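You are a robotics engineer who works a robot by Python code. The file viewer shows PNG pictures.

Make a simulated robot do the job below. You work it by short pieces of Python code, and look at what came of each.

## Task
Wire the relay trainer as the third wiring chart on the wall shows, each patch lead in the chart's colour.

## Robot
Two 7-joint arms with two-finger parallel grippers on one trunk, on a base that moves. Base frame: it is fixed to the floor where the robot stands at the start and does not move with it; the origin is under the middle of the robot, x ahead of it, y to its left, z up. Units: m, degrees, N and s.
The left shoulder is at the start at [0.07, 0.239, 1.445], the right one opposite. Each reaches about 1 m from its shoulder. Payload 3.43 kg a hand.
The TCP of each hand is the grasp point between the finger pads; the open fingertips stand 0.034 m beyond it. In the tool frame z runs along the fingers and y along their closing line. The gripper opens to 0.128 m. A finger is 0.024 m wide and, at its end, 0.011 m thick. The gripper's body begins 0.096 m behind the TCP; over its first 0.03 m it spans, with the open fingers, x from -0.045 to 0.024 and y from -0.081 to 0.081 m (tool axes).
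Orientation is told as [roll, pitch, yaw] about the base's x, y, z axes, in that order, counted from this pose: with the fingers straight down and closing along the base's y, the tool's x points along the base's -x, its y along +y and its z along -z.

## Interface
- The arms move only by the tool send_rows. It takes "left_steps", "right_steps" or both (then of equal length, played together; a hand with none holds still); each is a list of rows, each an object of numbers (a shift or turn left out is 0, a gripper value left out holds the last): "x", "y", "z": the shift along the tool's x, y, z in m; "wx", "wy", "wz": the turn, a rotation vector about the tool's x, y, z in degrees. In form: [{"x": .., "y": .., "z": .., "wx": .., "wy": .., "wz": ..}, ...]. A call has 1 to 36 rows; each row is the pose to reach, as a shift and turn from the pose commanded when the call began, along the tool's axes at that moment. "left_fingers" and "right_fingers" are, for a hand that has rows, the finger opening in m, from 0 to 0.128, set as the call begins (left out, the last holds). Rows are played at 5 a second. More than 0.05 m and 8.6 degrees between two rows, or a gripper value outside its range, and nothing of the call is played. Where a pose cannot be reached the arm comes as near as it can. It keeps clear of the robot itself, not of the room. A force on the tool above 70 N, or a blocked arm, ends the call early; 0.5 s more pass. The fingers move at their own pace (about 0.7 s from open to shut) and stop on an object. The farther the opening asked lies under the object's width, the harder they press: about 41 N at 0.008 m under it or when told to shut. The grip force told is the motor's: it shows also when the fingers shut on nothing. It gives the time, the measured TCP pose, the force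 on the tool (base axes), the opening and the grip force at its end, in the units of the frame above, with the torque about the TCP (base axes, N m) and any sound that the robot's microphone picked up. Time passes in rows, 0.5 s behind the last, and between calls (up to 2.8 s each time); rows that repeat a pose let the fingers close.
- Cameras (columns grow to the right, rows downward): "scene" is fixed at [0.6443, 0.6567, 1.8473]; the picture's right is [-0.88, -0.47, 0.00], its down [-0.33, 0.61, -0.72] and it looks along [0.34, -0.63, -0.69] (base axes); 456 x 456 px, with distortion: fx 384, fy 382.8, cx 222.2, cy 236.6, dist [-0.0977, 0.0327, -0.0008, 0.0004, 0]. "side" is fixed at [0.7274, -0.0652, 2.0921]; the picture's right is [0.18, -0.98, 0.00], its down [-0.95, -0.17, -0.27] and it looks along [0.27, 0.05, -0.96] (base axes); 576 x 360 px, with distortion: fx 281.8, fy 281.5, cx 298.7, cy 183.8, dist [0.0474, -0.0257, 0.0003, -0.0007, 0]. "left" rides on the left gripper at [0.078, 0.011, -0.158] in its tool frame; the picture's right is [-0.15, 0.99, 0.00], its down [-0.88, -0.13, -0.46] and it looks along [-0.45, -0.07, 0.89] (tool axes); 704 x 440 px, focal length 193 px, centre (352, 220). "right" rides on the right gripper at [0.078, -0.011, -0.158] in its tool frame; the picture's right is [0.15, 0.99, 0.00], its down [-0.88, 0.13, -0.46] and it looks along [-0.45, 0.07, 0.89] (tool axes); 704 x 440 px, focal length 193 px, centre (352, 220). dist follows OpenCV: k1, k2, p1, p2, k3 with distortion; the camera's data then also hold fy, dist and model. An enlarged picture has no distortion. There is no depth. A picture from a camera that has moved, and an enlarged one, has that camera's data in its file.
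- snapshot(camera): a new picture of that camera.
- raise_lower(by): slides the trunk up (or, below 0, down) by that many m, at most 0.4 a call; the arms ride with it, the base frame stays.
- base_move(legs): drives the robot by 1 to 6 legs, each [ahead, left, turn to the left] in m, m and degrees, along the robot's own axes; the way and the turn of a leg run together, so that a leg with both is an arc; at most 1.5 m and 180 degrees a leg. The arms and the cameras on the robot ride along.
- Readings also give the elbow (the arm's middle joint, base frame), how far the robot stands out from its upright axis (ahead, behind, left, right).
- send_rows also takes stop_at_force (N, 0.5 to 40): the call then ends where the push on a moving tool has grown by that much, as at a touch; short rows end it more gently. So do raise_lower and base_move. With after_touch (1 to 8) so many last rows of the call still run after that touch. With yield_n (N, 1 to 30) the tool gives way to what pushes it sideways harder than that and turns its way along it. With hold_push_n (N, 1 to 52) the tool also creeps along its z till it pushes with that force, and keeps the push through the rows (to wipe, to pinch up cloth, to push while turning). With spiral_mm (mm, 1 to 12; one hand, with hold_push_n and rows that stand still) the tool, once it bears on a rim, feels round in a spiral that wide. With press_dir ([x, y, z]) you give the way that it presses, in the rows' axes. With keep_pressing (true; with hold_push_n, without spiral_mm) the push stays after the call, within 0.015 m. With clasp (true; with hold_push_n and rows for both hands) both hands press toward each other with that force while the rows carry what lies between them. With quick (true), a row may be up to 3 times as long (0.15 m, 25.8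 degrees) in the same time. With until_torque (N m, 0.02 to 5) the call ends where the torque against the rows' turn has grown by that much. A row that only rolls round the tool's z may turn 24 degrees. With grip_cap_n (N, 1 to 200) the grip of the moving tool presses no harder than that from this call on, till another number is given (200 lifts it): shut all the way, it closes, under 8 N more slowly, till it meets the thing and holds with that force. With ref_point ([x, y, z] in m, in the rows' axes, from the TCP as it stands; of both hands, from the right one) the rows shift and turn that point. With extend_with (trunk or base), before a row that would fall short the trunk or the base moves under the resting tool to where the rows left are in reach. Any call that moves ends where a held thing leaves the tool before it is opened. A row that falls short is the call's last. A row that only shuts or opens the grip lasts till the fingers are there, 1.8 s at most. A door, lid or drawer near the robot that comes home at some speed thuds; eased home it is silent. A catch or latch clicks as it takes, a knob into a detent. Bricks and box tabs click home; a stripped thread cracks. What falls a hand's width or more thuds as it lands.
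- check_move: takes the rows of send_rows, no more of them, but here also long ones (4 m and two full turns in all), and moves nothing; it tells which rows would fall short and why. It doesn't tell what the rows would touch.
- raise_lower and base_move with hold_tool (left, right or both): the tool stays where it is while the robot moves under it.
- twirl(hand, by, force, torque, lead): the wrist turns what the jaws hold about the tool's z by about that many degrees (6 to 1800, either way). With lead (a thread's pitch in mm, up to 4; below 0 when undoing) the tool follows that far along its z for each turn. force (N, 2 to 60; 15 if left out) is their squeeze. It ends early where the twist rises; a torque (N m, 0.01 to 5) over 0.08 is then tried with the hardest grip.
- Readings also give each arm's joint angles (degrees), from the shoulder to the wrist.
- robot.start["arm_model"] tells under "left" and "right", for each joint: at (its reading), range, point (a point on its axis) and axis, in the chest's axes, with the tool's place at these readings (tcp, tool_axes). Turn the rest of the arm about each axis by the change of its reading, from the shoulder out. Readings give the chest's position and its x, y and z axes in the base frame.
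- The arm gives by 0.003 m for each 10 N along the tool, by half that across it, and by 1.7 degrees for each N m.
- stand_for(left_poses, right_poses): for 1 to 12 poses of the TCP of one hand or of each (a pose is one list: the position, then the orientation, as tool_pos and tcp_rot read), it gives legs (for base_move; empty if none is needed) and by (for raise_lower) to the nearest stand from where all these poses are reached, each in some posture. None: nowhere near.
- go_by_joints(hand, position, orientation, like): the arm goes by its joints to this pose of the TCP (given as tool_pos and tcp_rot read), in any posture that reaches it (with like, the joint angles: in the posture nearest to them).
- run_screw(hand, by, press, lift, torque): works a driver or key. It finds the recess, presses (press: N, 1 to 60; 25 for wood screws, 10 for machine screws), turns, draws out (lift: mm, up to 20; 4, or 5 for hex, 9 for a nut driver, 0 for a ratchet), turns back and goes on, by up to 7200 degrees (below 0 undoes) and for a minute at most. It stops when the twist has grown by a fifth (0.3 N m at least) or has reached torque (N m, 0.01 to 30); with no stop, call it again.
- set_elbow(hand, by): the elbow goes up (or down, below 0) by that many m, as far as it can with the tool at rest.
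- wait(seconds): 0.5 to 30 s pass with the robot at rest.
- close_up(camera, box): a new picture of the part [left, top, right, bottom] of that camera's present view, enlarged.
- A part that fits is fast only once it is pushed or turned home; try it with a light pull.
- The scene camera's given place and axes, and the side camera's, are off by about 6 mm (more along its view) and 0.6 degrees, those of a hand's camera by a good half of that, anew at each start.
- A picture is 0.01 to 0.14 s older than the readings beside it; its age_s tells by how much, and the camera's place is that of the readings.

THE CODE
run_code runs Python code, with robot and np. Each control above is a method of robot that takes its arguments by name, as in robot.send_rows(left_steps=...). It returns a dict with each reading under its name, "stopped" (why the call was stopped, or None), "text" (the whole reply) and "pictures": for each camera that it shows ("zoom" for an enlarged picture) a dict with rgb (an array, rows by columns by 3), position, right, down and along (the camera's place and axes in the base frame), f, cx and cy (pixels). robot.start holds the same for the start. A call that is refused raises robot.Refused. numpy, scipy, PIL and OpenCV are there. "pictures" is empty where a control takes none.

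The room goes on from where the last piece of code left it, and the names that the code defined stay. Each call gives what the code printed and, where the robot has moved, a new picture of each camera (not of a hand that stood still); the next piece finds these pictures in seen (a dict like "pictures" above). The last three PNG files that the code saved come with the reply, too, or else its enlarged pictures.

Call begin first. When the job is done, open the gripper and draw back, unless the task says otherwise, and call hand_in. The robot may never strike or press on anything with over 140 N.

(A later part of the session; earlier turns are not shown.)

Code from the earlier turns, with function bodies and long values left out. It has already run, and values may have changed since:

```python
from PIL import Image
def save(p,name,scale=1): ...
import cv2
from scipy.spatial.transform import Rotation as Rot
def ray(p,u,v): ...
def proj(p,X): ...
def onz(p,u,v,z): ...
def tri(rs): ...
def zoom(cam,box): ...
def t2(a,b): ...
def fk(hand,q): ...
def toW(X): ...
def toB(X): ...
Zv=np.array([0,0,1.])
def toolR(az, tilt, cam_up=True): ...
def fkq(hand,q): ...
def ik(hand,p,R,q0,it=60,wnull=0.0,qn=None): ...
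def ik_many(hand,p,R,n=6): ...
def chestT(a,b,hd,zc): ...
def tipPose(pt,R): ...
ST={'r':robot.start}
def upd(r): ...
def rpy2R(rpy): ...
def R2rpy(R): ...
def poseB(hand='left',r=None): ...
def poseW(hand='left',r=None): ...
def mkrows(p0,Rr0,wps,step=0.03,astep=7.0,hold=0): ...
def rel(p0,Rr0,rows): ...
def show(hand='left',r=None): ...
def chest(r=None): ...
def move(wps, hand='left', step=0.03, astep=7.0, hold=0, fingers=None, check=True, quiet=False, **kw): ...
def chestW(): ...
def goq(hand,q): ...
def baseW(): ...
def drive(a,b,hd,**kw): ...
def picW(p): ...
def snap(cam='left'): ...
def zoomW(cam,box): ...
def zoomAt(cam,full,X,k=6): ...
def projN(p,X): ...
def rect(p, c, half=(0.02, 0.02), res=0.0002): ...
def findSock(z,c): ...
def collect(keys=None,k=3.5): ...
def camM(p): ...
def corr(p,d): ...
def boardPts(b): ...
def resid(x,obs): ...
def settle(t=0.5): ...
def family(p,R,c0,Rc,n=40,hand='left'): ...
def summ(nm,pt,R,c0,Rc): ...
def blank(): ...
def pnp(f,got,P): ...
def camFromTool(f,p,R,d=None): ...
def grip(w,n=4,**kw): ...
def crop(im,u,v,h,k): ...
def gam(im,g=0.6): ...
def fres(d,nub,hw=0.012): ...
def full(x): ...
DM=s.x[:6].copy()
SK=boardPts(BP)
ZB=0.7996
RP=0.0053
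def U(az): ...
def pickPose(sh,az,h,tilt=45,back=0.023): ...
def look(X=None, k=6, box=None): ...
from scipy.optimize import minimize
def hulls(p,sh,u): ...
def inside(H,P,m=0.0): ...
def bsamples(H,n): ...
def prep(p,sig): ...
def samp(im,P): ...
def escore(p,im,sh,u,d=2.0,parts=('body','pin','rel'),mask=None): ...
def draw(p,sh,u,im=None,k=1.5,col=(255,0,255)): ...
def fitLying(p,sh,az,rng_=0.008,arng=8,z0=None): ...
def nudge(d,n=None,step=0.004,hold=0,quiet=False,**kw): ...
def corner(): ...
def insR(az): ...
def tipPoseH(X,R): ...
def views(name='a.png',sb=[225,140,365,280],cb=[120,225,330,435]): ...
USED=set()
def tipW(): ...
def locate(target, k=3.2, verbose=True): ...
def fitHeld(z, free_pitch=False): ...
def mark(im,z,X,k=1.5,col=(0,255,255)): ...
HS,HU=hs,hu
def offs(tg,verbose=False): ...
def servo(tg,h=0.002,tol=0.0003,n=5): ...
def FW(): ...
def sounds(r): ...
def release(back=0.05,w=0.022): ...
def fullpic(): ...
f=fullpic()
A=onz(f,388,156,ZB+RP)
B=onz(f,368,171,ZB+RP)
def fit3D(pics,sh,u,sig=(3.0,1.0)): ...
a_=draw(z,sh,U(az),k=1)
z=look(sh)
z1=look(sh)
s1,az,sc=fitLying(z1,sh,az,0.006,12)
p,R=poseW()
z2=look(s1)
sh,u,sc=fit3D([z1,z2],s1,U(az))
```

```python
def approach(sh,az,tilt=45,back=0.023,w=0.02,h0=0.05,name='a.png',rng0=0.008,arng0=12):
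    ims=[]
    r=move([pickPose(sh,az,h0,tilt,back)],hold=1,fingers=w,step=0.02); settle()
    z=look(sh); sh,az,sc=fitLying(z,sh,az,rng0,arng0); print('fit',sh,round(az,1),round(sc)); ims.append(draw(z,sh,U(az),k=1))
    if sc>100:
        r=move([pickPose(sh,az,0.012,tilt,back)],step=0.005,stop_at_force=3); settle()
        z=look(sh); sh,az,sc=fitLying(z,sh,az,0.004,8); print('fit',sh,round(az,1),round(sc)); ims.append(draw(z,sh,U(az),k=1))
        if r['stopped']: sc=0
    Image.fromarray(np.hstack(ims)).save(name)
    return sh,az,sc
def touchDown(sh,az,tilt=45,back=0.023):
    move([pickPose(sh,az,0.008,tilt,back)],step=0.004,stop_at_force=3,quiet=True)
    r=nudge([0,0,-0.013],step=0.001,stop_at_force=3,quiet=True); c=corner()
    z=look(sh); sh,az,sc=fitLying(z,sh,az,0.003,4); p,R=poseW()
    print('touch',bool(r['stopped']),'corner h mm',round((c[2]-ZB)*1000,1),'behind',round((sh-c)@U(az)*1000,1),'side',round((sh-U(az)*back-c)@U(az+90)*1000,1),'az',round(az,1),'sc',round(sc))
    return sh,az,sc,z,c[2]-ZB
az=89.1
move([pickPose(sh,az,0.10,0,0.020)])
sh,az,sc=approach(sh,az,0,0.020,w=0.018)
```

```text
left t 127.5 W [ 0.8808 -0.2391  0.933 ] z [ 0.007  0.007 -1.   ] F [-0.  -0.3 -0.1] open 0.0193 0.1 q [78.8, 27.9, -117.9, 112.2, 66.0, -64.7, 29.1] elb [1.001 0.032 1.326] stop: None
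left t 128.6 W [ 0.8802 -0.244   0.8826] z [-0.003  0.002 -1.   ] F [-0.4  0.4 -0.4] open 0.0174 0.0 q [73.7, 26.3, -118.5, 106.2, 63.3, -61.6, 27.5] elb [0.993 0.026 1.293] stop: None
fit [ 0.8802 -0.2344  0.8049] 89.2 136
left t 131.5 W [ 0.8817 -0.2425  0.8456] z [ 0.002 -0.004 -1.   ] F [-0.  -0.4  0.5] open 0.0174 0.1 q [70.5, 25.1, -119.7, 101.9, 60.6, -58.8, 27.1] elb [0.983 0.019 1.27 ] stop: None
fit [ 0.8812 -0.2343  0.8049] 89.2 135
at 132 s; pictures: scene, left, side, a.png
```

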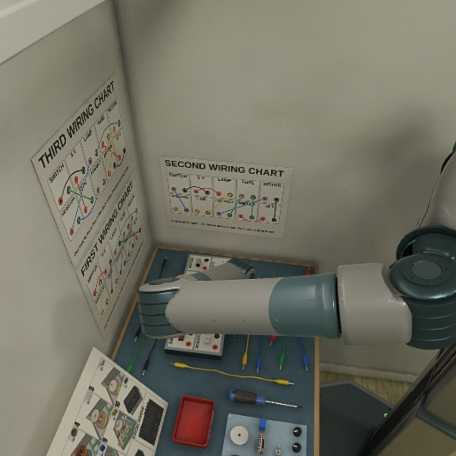

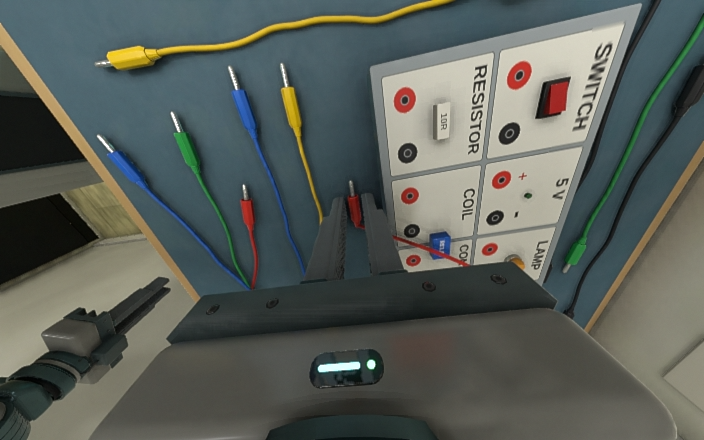

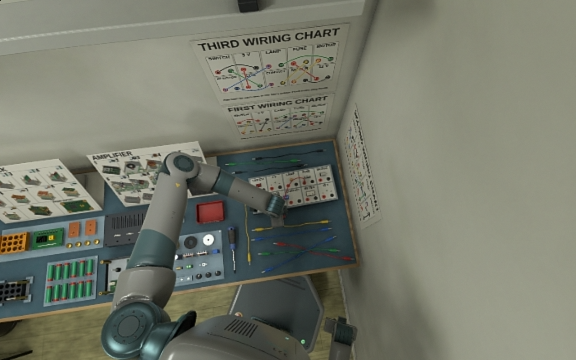

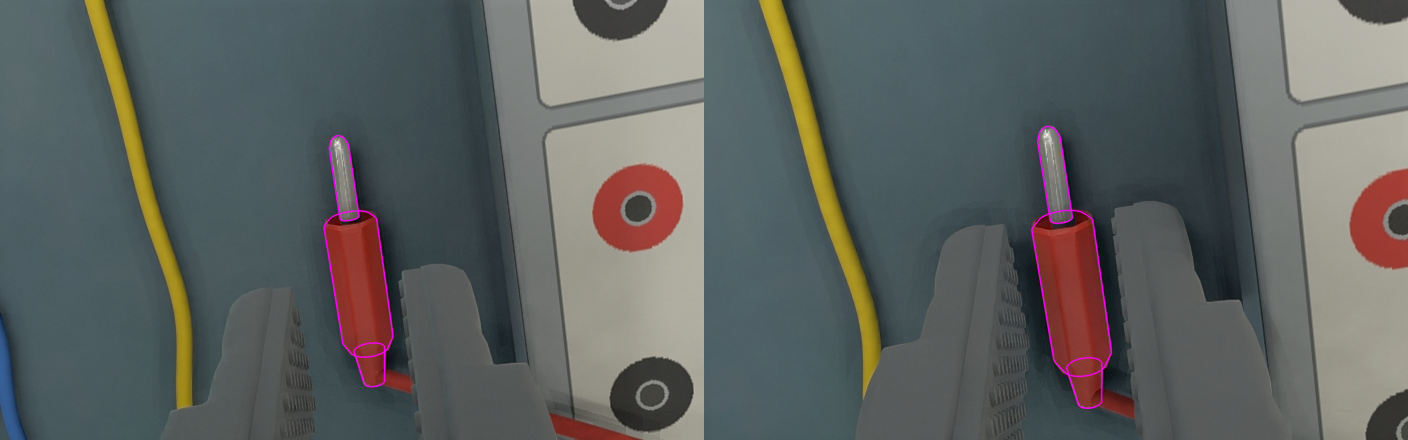

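```python
def closeOn(sh,az,back=0.023,up=0.0003):
    global HS,HU
    d=sh-U(az)*back-corner(); d[2]=up
    nudge(d,hold=1,quiet=True)
    z=look(sh); sh,az,sc=fitLying(z,sh,az,0.002,4); p,R=poseW()
    HS=R.T@(sh-p); HS[1]=0; HU=R.T@U(az); HU[1]=0; HU/=np.linalg.norm(HU)
    r=grip(0.0,n=5); print('closed',r['left_opening'],r['left_finger_force'],'HS',HS,'HU',HU)
def layPose(sh,az,h):
    tilt=90-np.degrees(np.arctan2(HU[0],HU[2])); R=toolR(az,tilt,True)
    return np.array([sh[0],sh[1],ZB+RP+h])-R@HS,R
sh,az,sc,z,h=touchDown(sh,az,0,0.020)
assert h<0.003 and sc>100
closeOn(sh,az,0.020)
new=np.array([0.853,-0.30,ZB+RP]); naz=115
move([layPose(sh+[-0.005,0,0],az,0.015),layPose(new,naz,0.015),layPose(new,naz,0.004)],step=0.008,stop_at_force=5)
nudge([0,0,-0.008],step=0.001,stop_at_force=3); nudge([0,0,0.0005],quiet=True)
grip(0.02); nudge([0,0,0.05],step=0.012)
sh,az=new,naz
sh,az,sc=approach(sh,az,42,0.023,w=0.019)
```

```text
touch True corner h mm 0.6 behind 20.9 side 0.2 az 89.2 sc 134
closed 0.0094 41.0 HS [0.0074 0.     0.0302] HU [ 1.      0.     -0.0035]
left t 141.8 W [ 0.8573 -0.3081  0.8375] z [-0.004  0.    -1.   ] F [-0.1 -0.5  0.6] open 0.0094 41.0 q [65.2, 18.0, -112.3, 94.7, 61.3, -64.6, 51.1] elb [ 0.963 -0.028  1.235] stop: None
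left t 143.4 W [ 0.856  -0.3057  0.8356] z [-0.005  0.002 -1.   ] F [ 0.5 -0.6 -0.1] open 0.0094 40.9 q [64.8, 17.9, -112.3, 94.5, 61.0, -64.5, 51.2] elb [ 0.96  -0.025  1.233] stop: stopped in row 6 (left hand): the force on the tool changed by as much as was asked; the commanded pose now lies on the row's line, as far along as the tool got
left t 146.5 W [ 0.8578 -0.3064  0.8852] z [ 0.007  0.005 -1.   ] F [0.8 1.2 0.2] open 0.0197 0.0 q [68.7, 19.7, -110.2, 101.0, 62.9, -69.0, 53.3] elb [ 0.972 -0.024  1.259] stop: None
left t 148.3 W [ 0.8689 -0.3329  0.882 ] z [-0.289  0.605 -0.742] F [0.1 0.2 0.1] open 0.0197 0.1 q [64.8, -5.8, -110.7, 45.8, 97.1, -99.9, 18.2] elb [ 0.881 -0.187  1.23 ] stop: None
fit [ 0.8531 -0.2993  0.8049] 114.9 136
left t 151.0 W [ 0.8676 -0.333   0.8442] z [-0.281  0.607 -0.743] F [ 0.4 -0.7  0.2] open 0.0197 0.1 q [60.6, -9.6, -111.5, 35.1, 94.4, -98.4, 12.6] elb [ 0.85  -0.201  1.204] stop: None
fit [ 0.8527 -0.2995  0.8049] 115.0 134
at 152 s; pictures: scene, left, side, a.png
```

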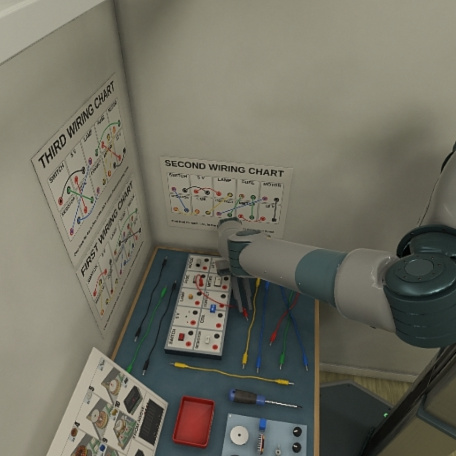

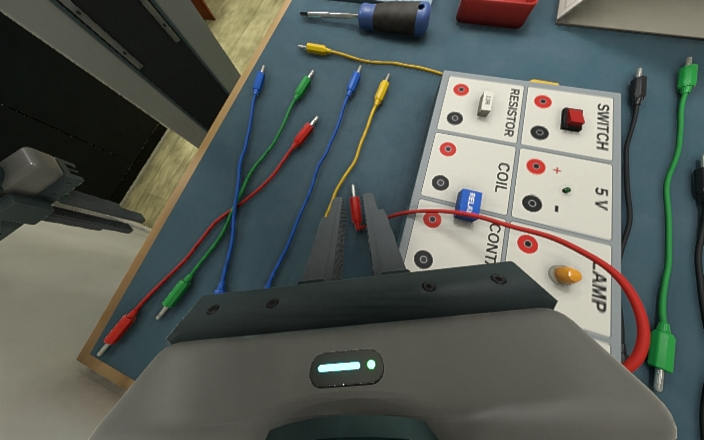

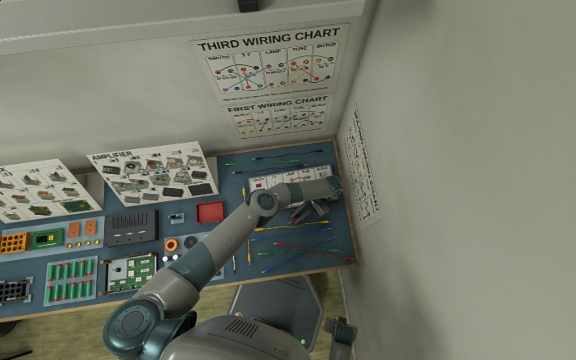

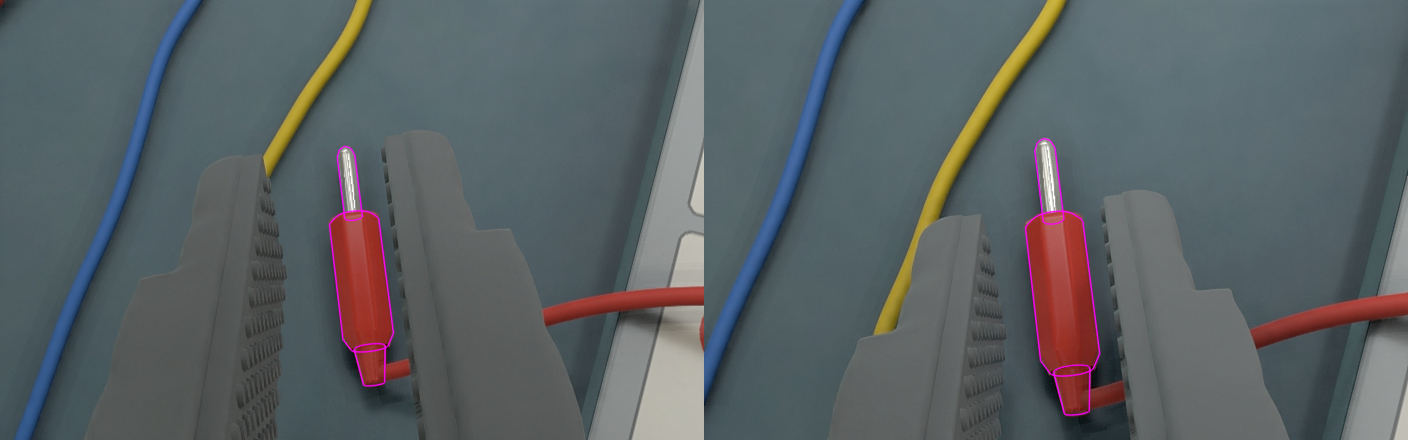

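```python
sh,az,sc,z,h=touchDown(sh,az,42,0.023)
Image.fromarray(draw(z,sh,U(az))).save('a.png'); show()
```

```text
touch True corner h mm -0.1 behind 21.5 side 1.1 az 115.1 sc 133
left t 155.3 W [ 0.8697 -0.3304  0.8328] z [-0.281  0.609 -0.742] F [0.8 1.  0. ] open 0.0197 0.2 q [59.1, -11.0, -111.6, 30.9, 93.5, -98.0, 10.1] elb [ 0.838 -0.207  1.197] stop: stopped in row 10 (left hand): the force on the tool changed by as much as was asked; the commanded pose now lies on the row's line, as far along as the tool got
at 155 s; pictures: scene, left, side, a.png
```

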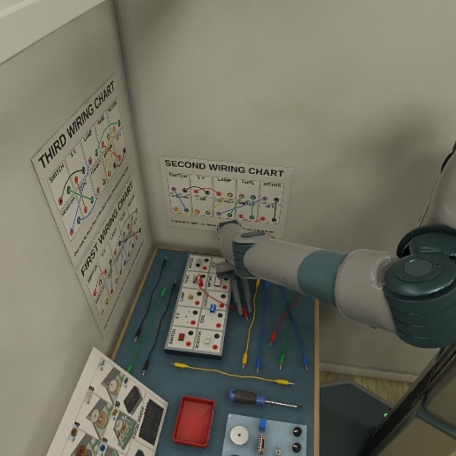

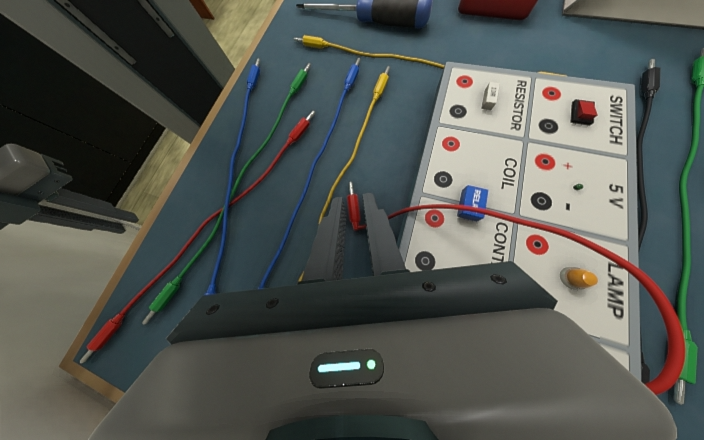

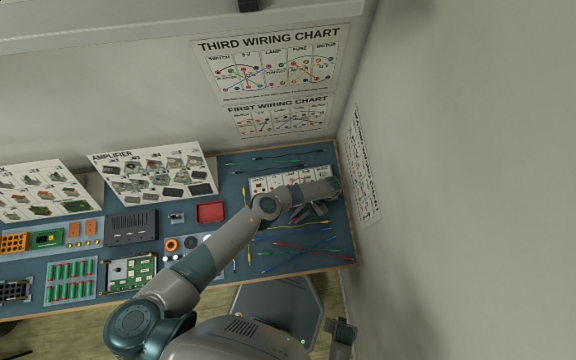

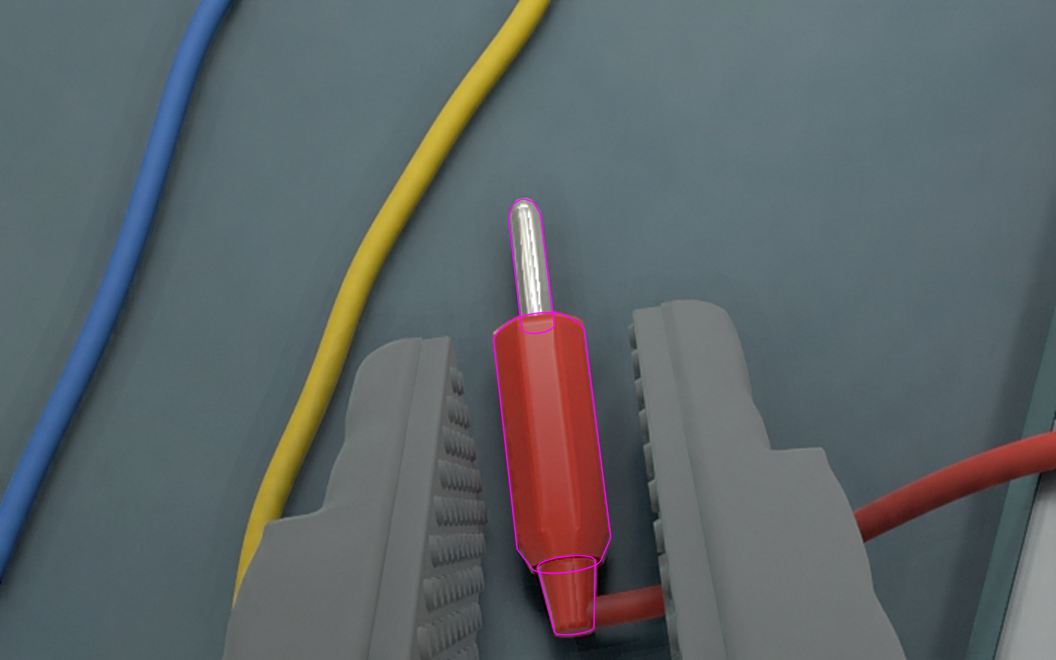

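```python
def hover(tg,az=-20,via=(),h=0.04):
    Ri=insR(az)
    r=move(list(via)+[tipPoseH(SK[tg]+[0,0,h],Ri)],hold=1,step=0.02,astep=6)
    assert not r['stopped']
    r=move([tipPoseH(SK[tg]+[0,0,0.009],Ri)],step=0.005,stop_at_force=4); settle()
    return checkHeld(tg)
def checkHeld(tg):
    global HS,HU
    z=look(tipW()+[0,0,0.018],6); (hs,hu),x,sc=fitHeld(z); print('held fit',x.round(2),round(sc,1),'opening',ST['r']['left_opening']); HS,HU=hs,hu
    p,R=poseW(); a_=draw(z,p+R@HS,R@HU,k=1)
    q,dt,got=locate(tg)
    if dt is None: dt=np.zeros(3); print('NO RINGS')
    print('tip - socket',((tipW()+dt-SK[tg])*1000).round(2))
    im=draw(q,p+R@HS+dt,R@HU,k=1); [mark(im,q,SK[s_],k=1) for s_ in got]; mark(im,q,SK[tg],k=1,col=(0,255,0))
    Image.fromarray(np.hstack([a_,im])).save('a.png')
closeOn(sh,az,0.024)
nudge([-0.003,0,0.05],step=0.01)
tg='B8'
hover(tg,-20,via=[tipPoseH([0.865,-0.33,0.885],toolR(135,5,True))])
```

```text
closed 0.0097 40.9 HS [0.0092 0.     0.0467] HU [0.7431 0.     0.6691]
left t 159.0 W [ 0.8672 -0.3313  0.8849] z [-0.285  0.608 -0.741] F [-0.4  0.6 -1. ] open 0.0097 41.3 q [64.1, -5.0, -108.3, 47.3, 94.8, -101.1, 19.3] elb [ 0.884 -0.183  1.227] stop: None
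left t 163.1 W [ 0.9109 -0.4518  0.9306] z [ 0.703 -0.256 -0.664] F [-0.4 -0.7 -0.9] open 0.0096 40.9 q [64.0, 3.0, -113.0, 93.0, 15.6, -89.5, 117.5] elb [ 0.915 -0.13   1.22 ] stop: None
left t 165.0 W [ 0.9155 -0.453   0.8966] z [ 0.694 -0.257 -0.673] F [-0.  -0.1 -0.7] open 0.0096 40.8 q [61.8, 2.3, -114.4, 88.1, 14.3, -85.5, 118.0] elb [ 0.906 -0.129  1.204] stop: None
held fit [ 1.32 -0.19 -0.47] 41.5 opening 0.0096
rings ['B6', 'T7', 'B7', 'T8', 'B8', 'B9'] rms px 0.05 tip err mm [1.14 0.63 0.02] rot [-0.02 -0.25  0.02]
tip - socket [ 2.53 -1.89  5.53]
at 165 s; pictures: scene, left, side, a.png
```

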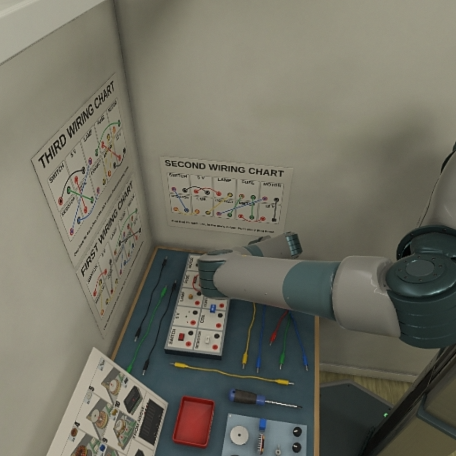

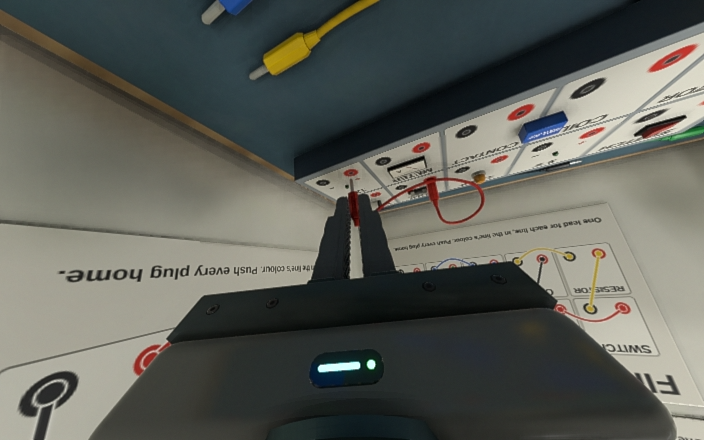

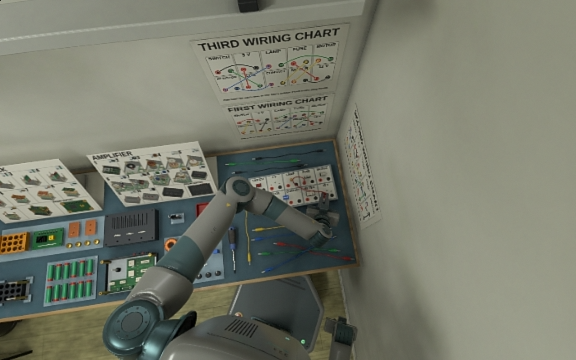

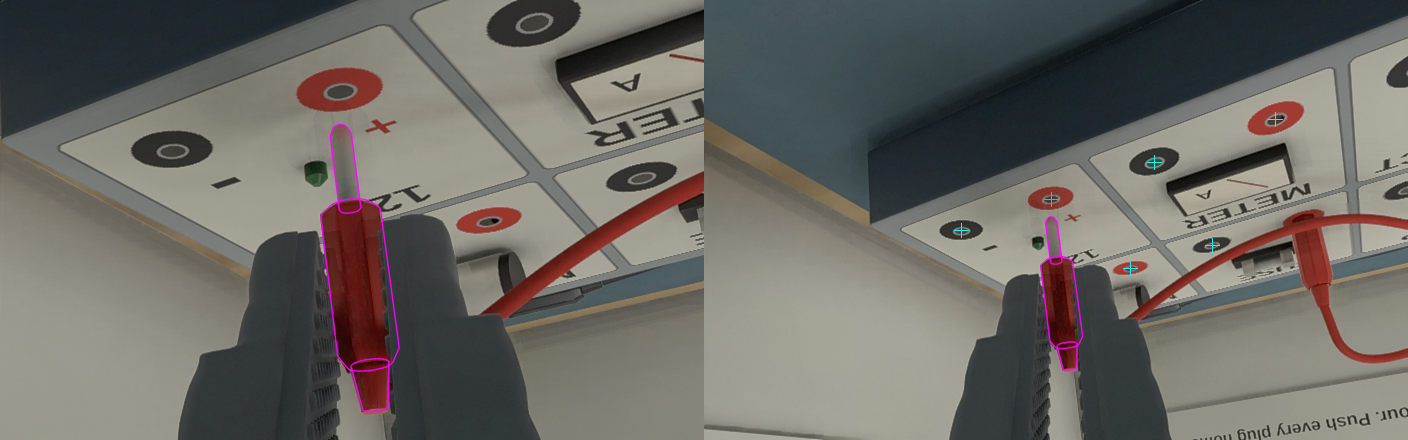

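```python
def enter(tg):
    e=servo(tg)
    r=nudge([0,0,-0.006-e[2]],step=0.001,stop_at_force=4,quiet=True)
    e,q,dt=offs(tg); print('entered',(e*1000).round(2),FW().round(1),'stopped' if r['stopped'] else '')
    z=look(tipW()+[0,0,0.018],6); p,R=poseW(); Image.fromarray(draw(z,p+R@HS,R@HU)).save('a.png')
    return e
def push(tg):
    snapped=False; last=None
    for i in range(12):
        r=nudge([0,0,-0.003 if i<2 else -0.002],step=0.001,hold=3,quiet=True)
        e,q,dt=offs(tg); sn=sounds(r); F=FW()
        print('  push',None if e is None else (e*1000).round(2),F.round(1),r['left_opening'],r['stopped'] or '',sn)
        if any('snap' in s_ or 'click' in s_ for s_ in sn): snapped=True
        if r['stopped'] or F[2]>19 or np.hypot(F[0],F[1])>12 or (snapped and F[2]>12): break
    z=look(tipW()+[0,0,0.025],6); p,R=poseW(); Image.fromarray(draw(z,p+R@HS,R@HU)).save('a.png')
    return snapped
e=enter(tg)
if e[2]<-0.0035: ok=push(tg); print(ok)
```

```text
off mm [ 2.52 -1.89  5.53]
  off mm [-1.11  1.55  3.03]
  off mm [-0.6 -1.7  1.9]
  off mm [0.43 0.7  1.8 ]
  off mm [ 0.06 -0.49  2.71]
entered [ 0.47 -0.02 -5.74] [ 0.1 -2.7  3.2] 
  push [ 0.42  0.   -8.97] [ 0.3 -2.4  2.6] 0.0096  []
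  push [  0.44  -0.03 -11.2 ] [-0.4 -1.4  4.4] 0.0096  []
  push [  0.43  -0.05 -11.8 ] [-0.1 -1.5  5.4] 0.0096  []
  push [  0.42  -0.06 -12.95] [-0.7 -0.5  9.2] 0.0096  []
  push [  0.4   -0.07 -15.17] [1.1 0.5 8.6] 0.0096  []
  push [  0.41  -0.05 -17.39] [1.4 0.6 8.4] 0.0096  ['heard: snap']
  push [  0.45  -0.09 -17.62] [-0.8  1.2 13.4] 0.0096  []
True
at 180 s; pictures: scene, left, side, a.png
```

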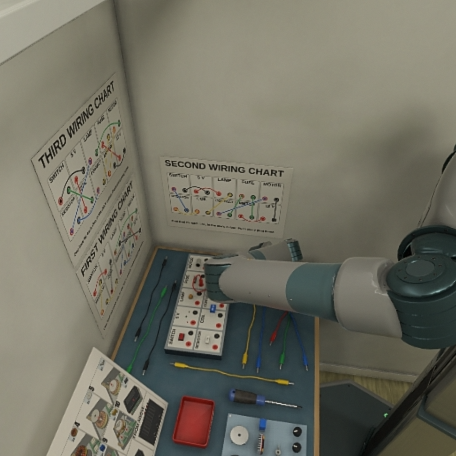

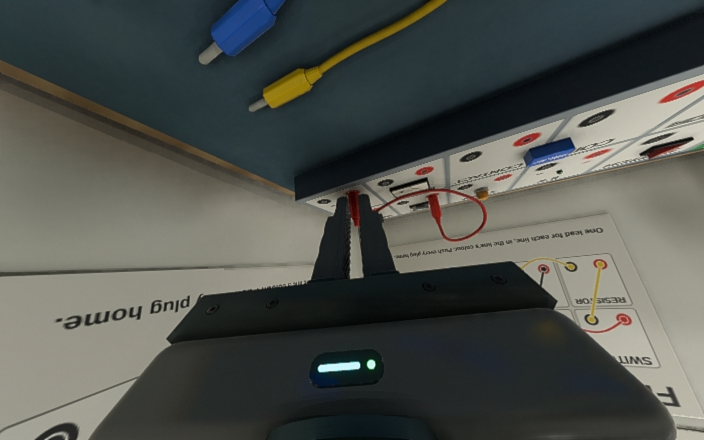

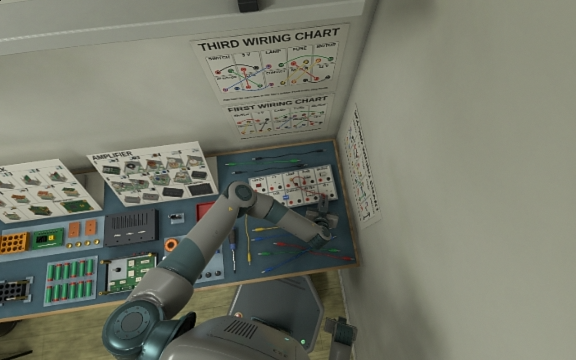

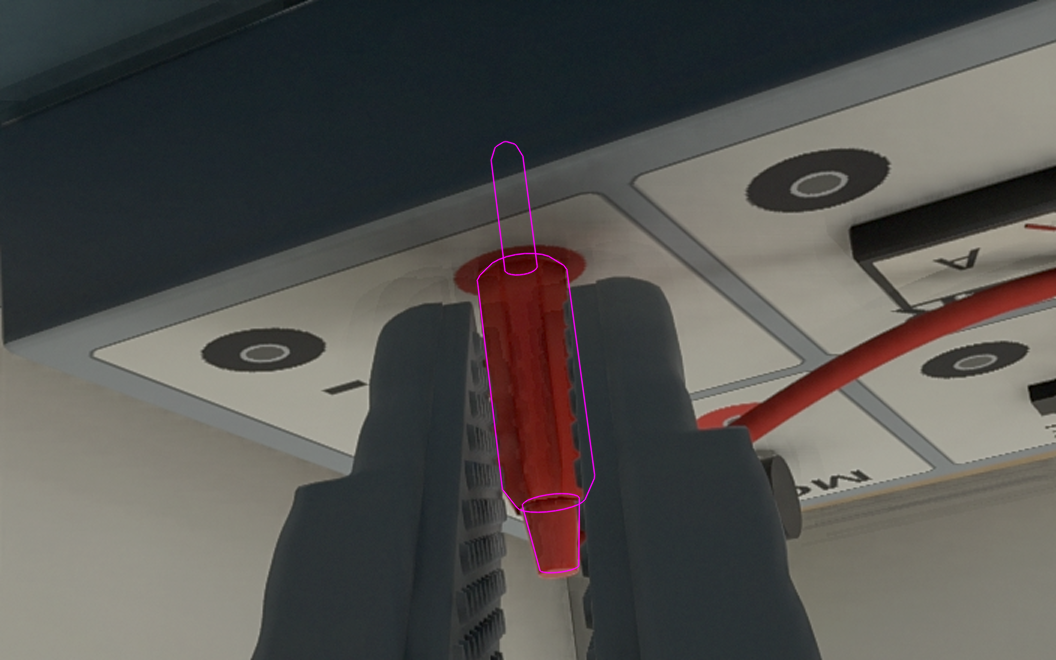

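```python
USED.add(tg); release()
def park():
    p,R=poseW()
    move([(p+[0,0,max(0,1.0-p[2])],R),([0.78,-0.10,1.05],toolR(-30,35,False))],hold=1,step=0.035); settle()
park(); views()
z=look([0.98,-0.33,0.86],3); Image.fromarray(gam(z['rgb'],0.8)).resize((1056,660),Image.BICUBIC).save('b.png')
```

```text
left t 183.3 W [ 0.8806 -0.4367  0.9097] z [ 0.7   -0.255 -0.667] F [-0.  -0.3 -0.4] open 0.0218 0.1 q [61.1, 2.3, -114.8, 94.6, 13.3, -92.2, 119.7] elb [ 0.902 -0.128  1.203] stop: None
CHECK: left hand would fall short: row 11, 12, 13, 14, 15 (row 11: joint 4 at its end (1 is at the shoulder); short by 0.033 m and 2.0 degrees; the last pose is in reach with the trunk moved by -0.5 m; with extend_with the robot looks for a place from which the rows are in reach)
Traceback (most recent call last):
  File "code41", line 6, in <module>
    park(); views()
    ~~~~^^
  File "code41", line 5, in park
    move([(p+[0,0,max(0,1.0-p[2])],R),([0.78,-0.10,1.05],toolR(-30,35,False))],hold=1,step=0.035); settle()
    ~~~~^^^^^^^^^^^^^^^^^^^^^^^^^^^^^^^^^^^^^^^^^^^^^^^^^^^^^^^^^^^^^^^^^^^^^^^^^^^^^^^^^^^^^^^^^
  File "code8", line 14, in move
    print('CHECK:',c); raise RuntimeError('out of reach')
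                       ^^^^^^^^^^^^^^^^^^^^^^^^^^^^^^^^^^
RuntimeError: out of reach
at 183 s; pictures: scene, left, side
```

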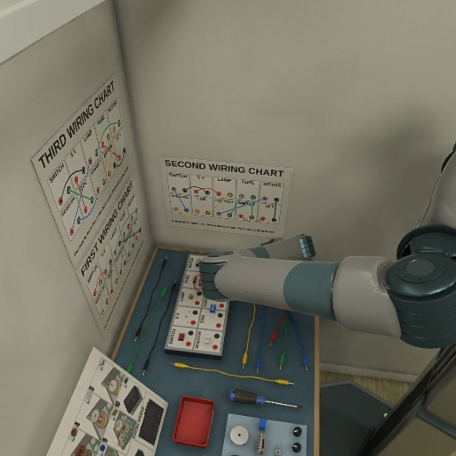

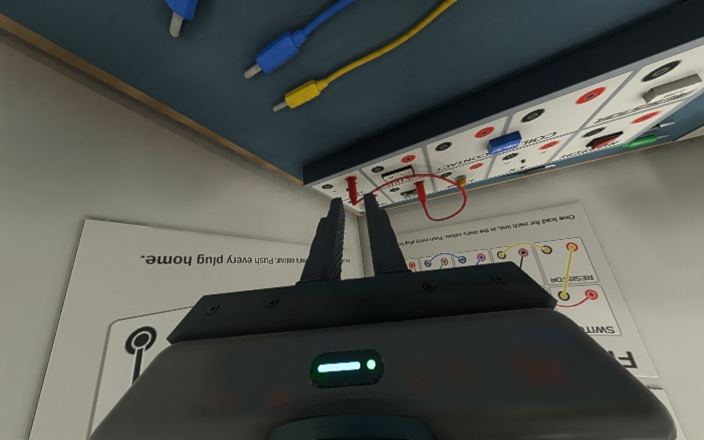

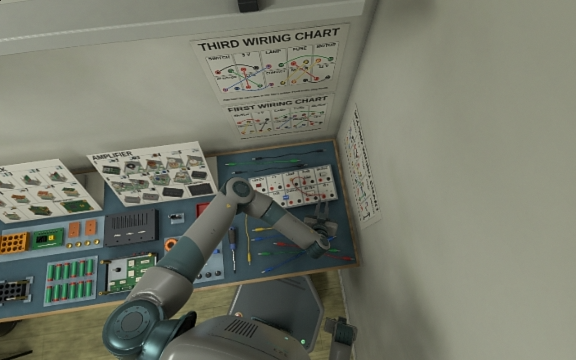

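```python
def topview(name='b.png',c=(0.98,-0.327),half=(0.14,0.24),zz=None,k=2.0,res=0.0004):
    z=look([c[0],c[1],0.835],k); im,G=rect(z,[c[0],c[1],zz or SK['T0'][2]],half,res); im=np.ascontiguousarray(gam(im,0.8))
    for a_ in np.arange(np.ceil((c[0]-half[0])/0.05)*0.05,c[0]+half[0],0.05):
        y=int((c[0]+half[0]-a_)/res); cv2.line(im,(0,y),(10,y),(255,255,255),1); cv2.putText(im,'%.2f'%a_,(12,y+4),0,0.4,(255,255,255),1,cv2.LINE_AA)
    for b_ in np.arange(np.ceil((c[1]-half[1])/0.05)*0.05,c[1]+half[1],0.05):
        x=int((c[1]+half[1]-b_)/res); cv2.line(im,(x,0),(x,10),(255,255,255),1); cv2.putText(im,'%.2f'%b_,(x-18,22),0,0.4,(255,255,255),1,cv2.LINE_AA)
    Image.fromarray(im).save(name); return z
def overview():
    p,R=poseW()
    move([(p+[0,0,max(0.001,1.0-p[2])],R),([1.02,-0.33,1.04],toolR(0,12,False))],hold=1,step=0.035,fingers=0.128); settle()
overview(); z=topview(); views()
```

```text
left t 186.3 W [ 1.0178 -0.3319  1.0407] z [ 0.201  0.002 -0.98 ] F [0.6 0.2 0.2] open 0.1277 0.0 q [72.3, 24.2, -87.1, 95.8, 62.0, -89.4, 99.8] elb [0.993 0.005 1.3  ] stop: None
at 187 s; pictures: scene, left, side, b.png, a.png
```

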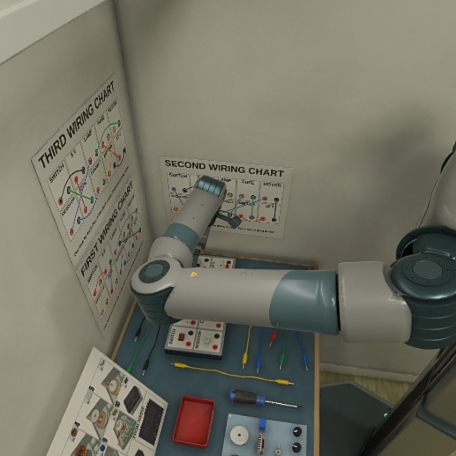

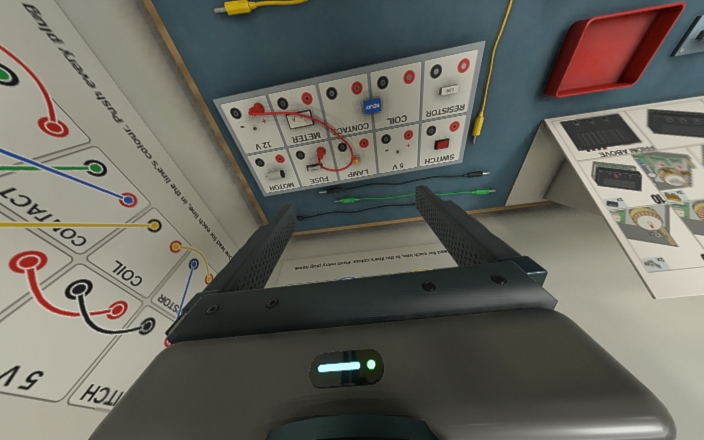

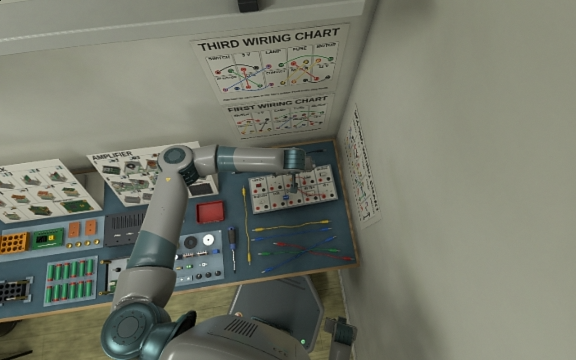

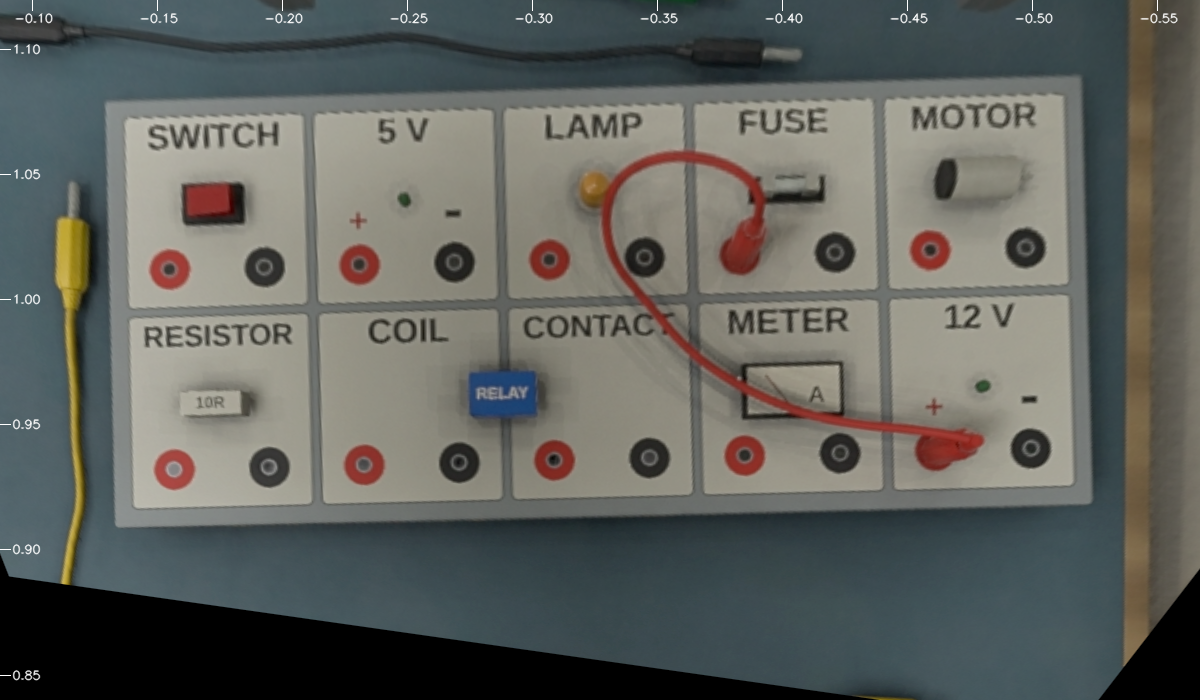

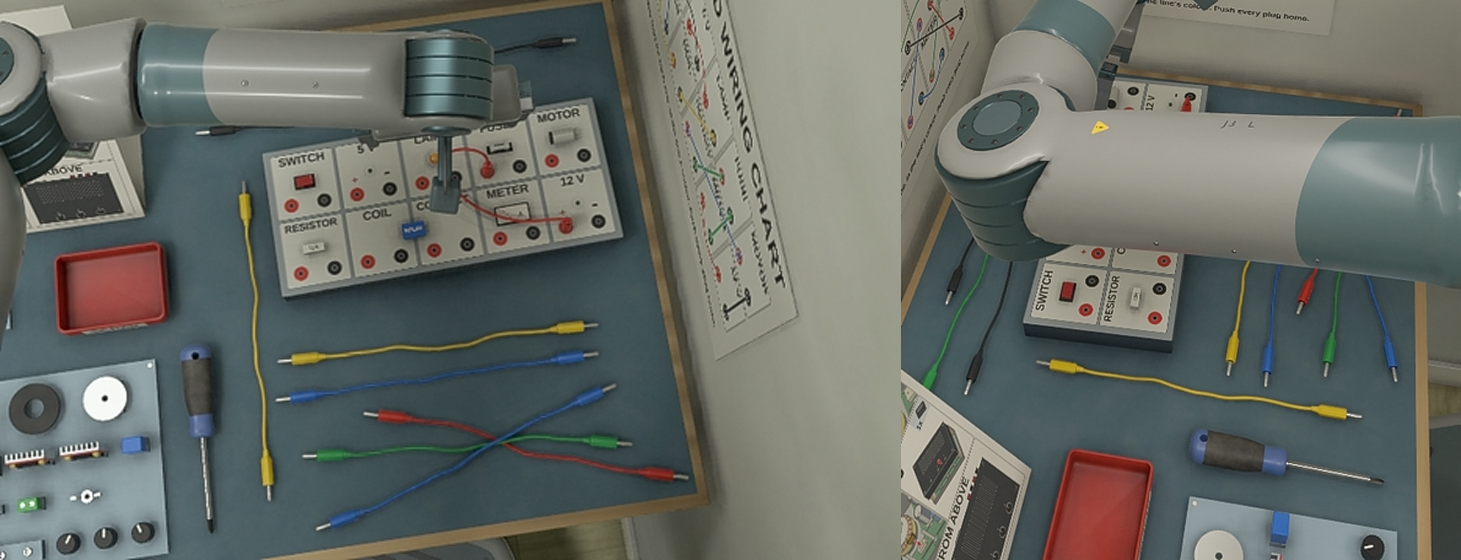

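```python
nudge([-0.02,0.03,0.06],step=0.03)
r=upd(robot.raise_lower(by=-0.07)); show()
sh=np.array([1.113,-0.397,ZB+RP]); az=-92
move([([1.03,-0.33,1.0],toolR(-125,10,True)),pickPose(sh,az,0.13,42)],fingers=0.02,hold=1); settle()
z=look(sh,5); sh,az,sc=fitLying(z,sh,az,0.010,8); print(sh,az,sc)
Image.fromarray(draw(z,sh,U(az))).save('a.png')
```

```text
left t 187.9 W [ 0.9987 -0.3026  1.097 ] z [ 0.203 -0.    -0.979] F [-0.6 -0.9 -0.9] open 0.1277 0.1 q [75.7, 28.4, -84.8, 105.6, 66.0, -94.6, 103.7] elb [1.001 0.032 1.327] stop: None
left t 189.4 W [ 0.9987 -0.3013  1.0291] z [ 0.201  0.002 -0.98 ] F [ 0.3 -0.3 -0.2] open 0.1277 0.0 q [76.2, 28.5, -85.7, 105.6, 66.3, -94.0, 103.9] elb [1.006 0.032 1.261] stop: None
left t 194.0 W [ 1.1146 -0.3635  0.9607] z [-0.021 -0.67  -0.742] F [-0.4  0.3  0.7] open 0.0195 0.0 q [52.9, 32.3, -58.2, 79.9, 78.8, -55.8, 148.0] elb [0.955 0.091 1.134] stop: None
[ 1.1161 -0.3976  0.8049] -97.7047427408499 99.45619201660156
at 194 s; pictures: scene, right, left, side, a.png
```

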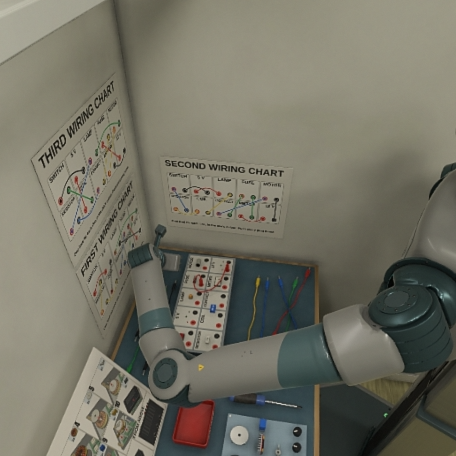

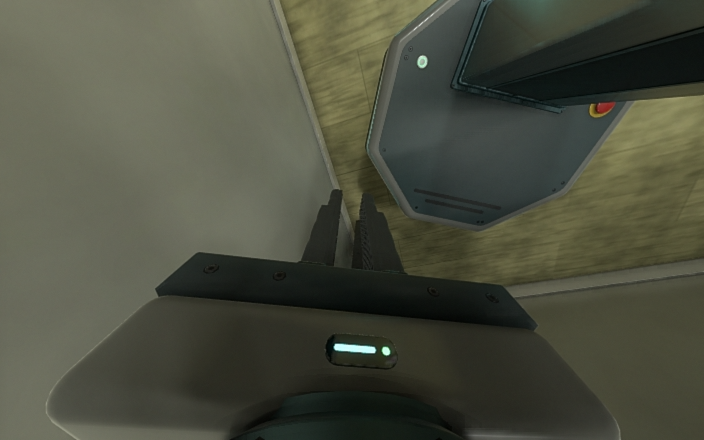

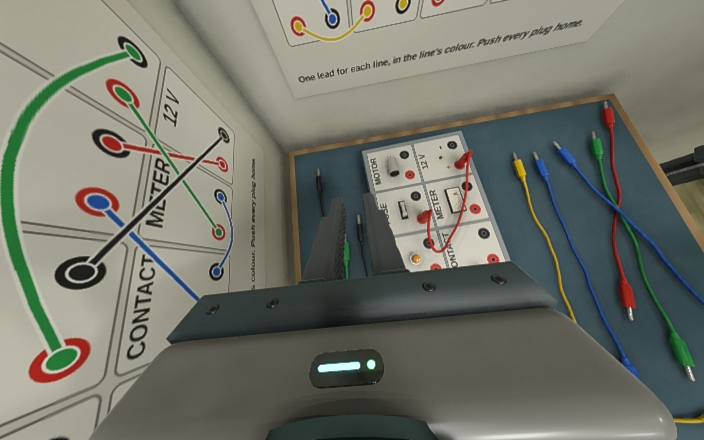

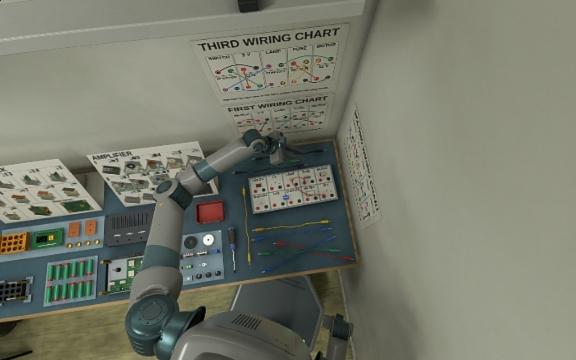

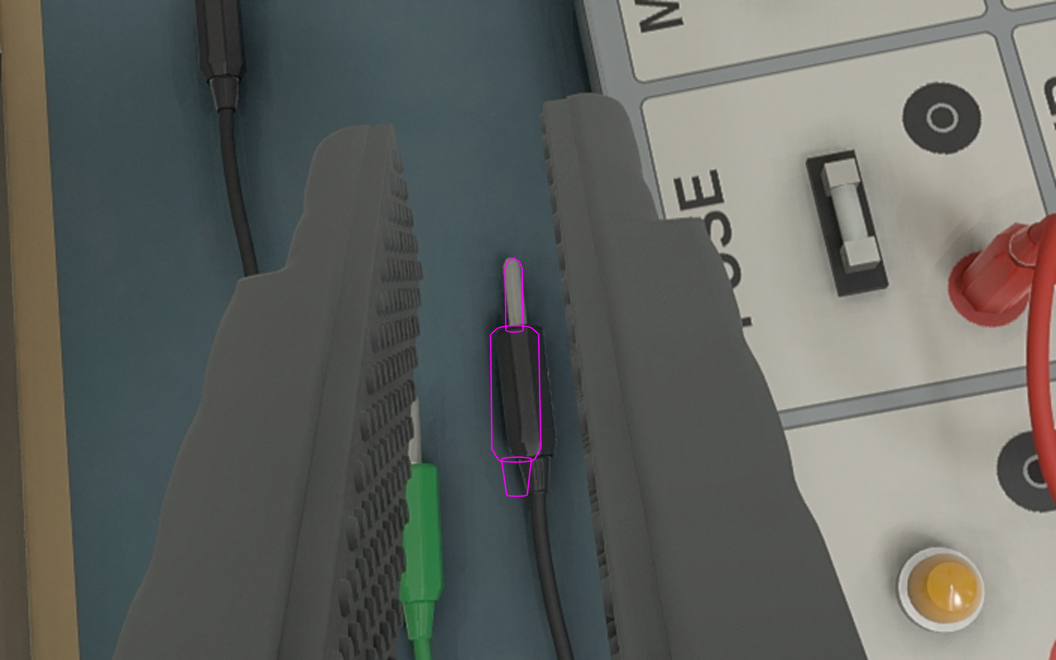

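```python
def prep(p,sig):
    L=np.log(cv2.GaussianBlur(p['rgb'].astype(np.float32),(0,0),sig)+12)
    return np.stack([0.45*L.mean(-1),1.6*(L[...,2]-L[...,0]),1.6*(L[...,1]-L[...,0])],-1).astype(np.float32)
s_,a_,sc=fitLying(z,sh,-92,0.006,8); print(s_,a_,sc); Image.fromarray(draw(z,s_,U(a_))).save('b.png')
def chk(wps,step=0.05,astep=8):
    p0,Rr0=poseW(); rows=mkrows(p0,Rr0,wps,step,astep)
    if len(rows)>36: rows=[(np.array(w[0],float),w[1]) for w in wps]
    t=robot.check_move(left_steps=rel(p0,Rr0,rows))['text']; print(t); return 'every row' in t
sh=np.array([1.125,-0.062,ZB+RP]); az=88
c0,Rc=chestW(); summ('L',sh-U(az)*0.023,toolR(az,42),c0,Rc)
wps=[([1.06,-0.25,1.0],toolR(-150,10,True)),([1.08,-0.17,0.99],toolR(130,15,True)),pickPose(sh,az,0.12,42)]
chk(wps+[pickPose(sh,az,0.0,42)])
```

```text
[ 1.1152 -0.3977  0.8049] -92.11718273535382 95.86300659179688
L 33
     [ 0.83 -0.09  1.03] [  38.   -2.   -2.   52.  -38. -109.  -68.]
     [ 0.94 -0.    1.13] [  57.   20.  -80.   52.   46. -107.  -30.]
     [ 0.97 -0.03  1.2 ] [  70.   18. -115.   52.   76.  -93.  -22.]
left hand would fall short: row 27, 28, 29, 30 (row 27: the arm would meet the robot's body; short by 0.004 m and 98.0 degrees; another posture of the arm reaches the last pose; with extend_with the robot looks for a place from which the rows are in reach)
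at 194 s; pictures: scene, side, b.png
```

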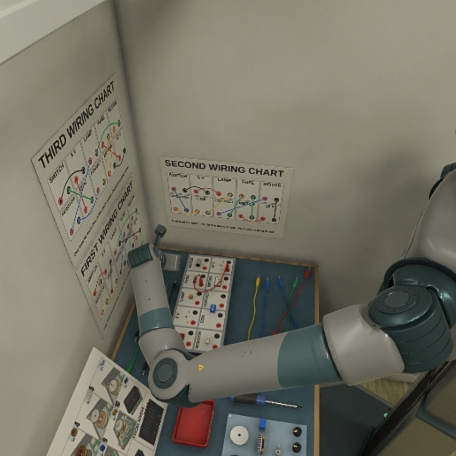

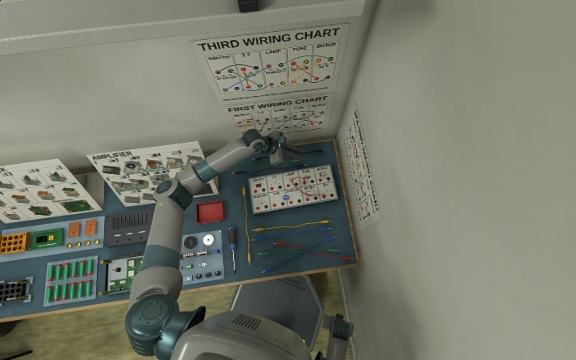

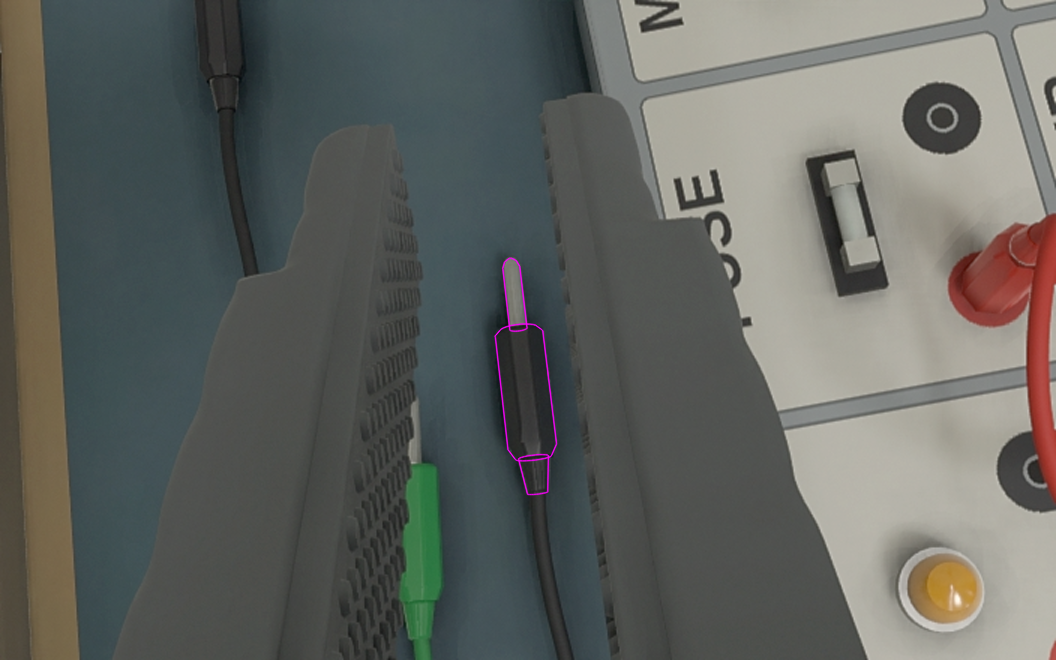

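```python
move(wps[:2],hold=1)
r=upd(robot.set_elbow(hand='left',by=0.06)); show()
chk(wps[2:]+[pickPose(sh,az,0.0,42)])
```

```text
left t 199.3 W [ 1.0788 -0.168   0.9929] z [-0.164  0.201 -0.966] F [ 0.1 -0.  -0.7] open 0.0195 0.1 q [71.9, 37.1, -80.3, 84.9, 81.9, -101.1, 25.1] elb [0.997 0.099 1.248] stop: None
left t 200.4 W [ 1.0788 -0.1683  0.9925] z [-0.164  0.201 -0.966] F [-0.3  0.1 -0.1] open 0.0195 0.0 q [82.4, 37.2, -98.0, 84.7, 91.4, -90.5, 25.7] elb [1.007 0.094 1.299] stop: None
every row is in reach
at 200 s; pictures: scene, left, side
```

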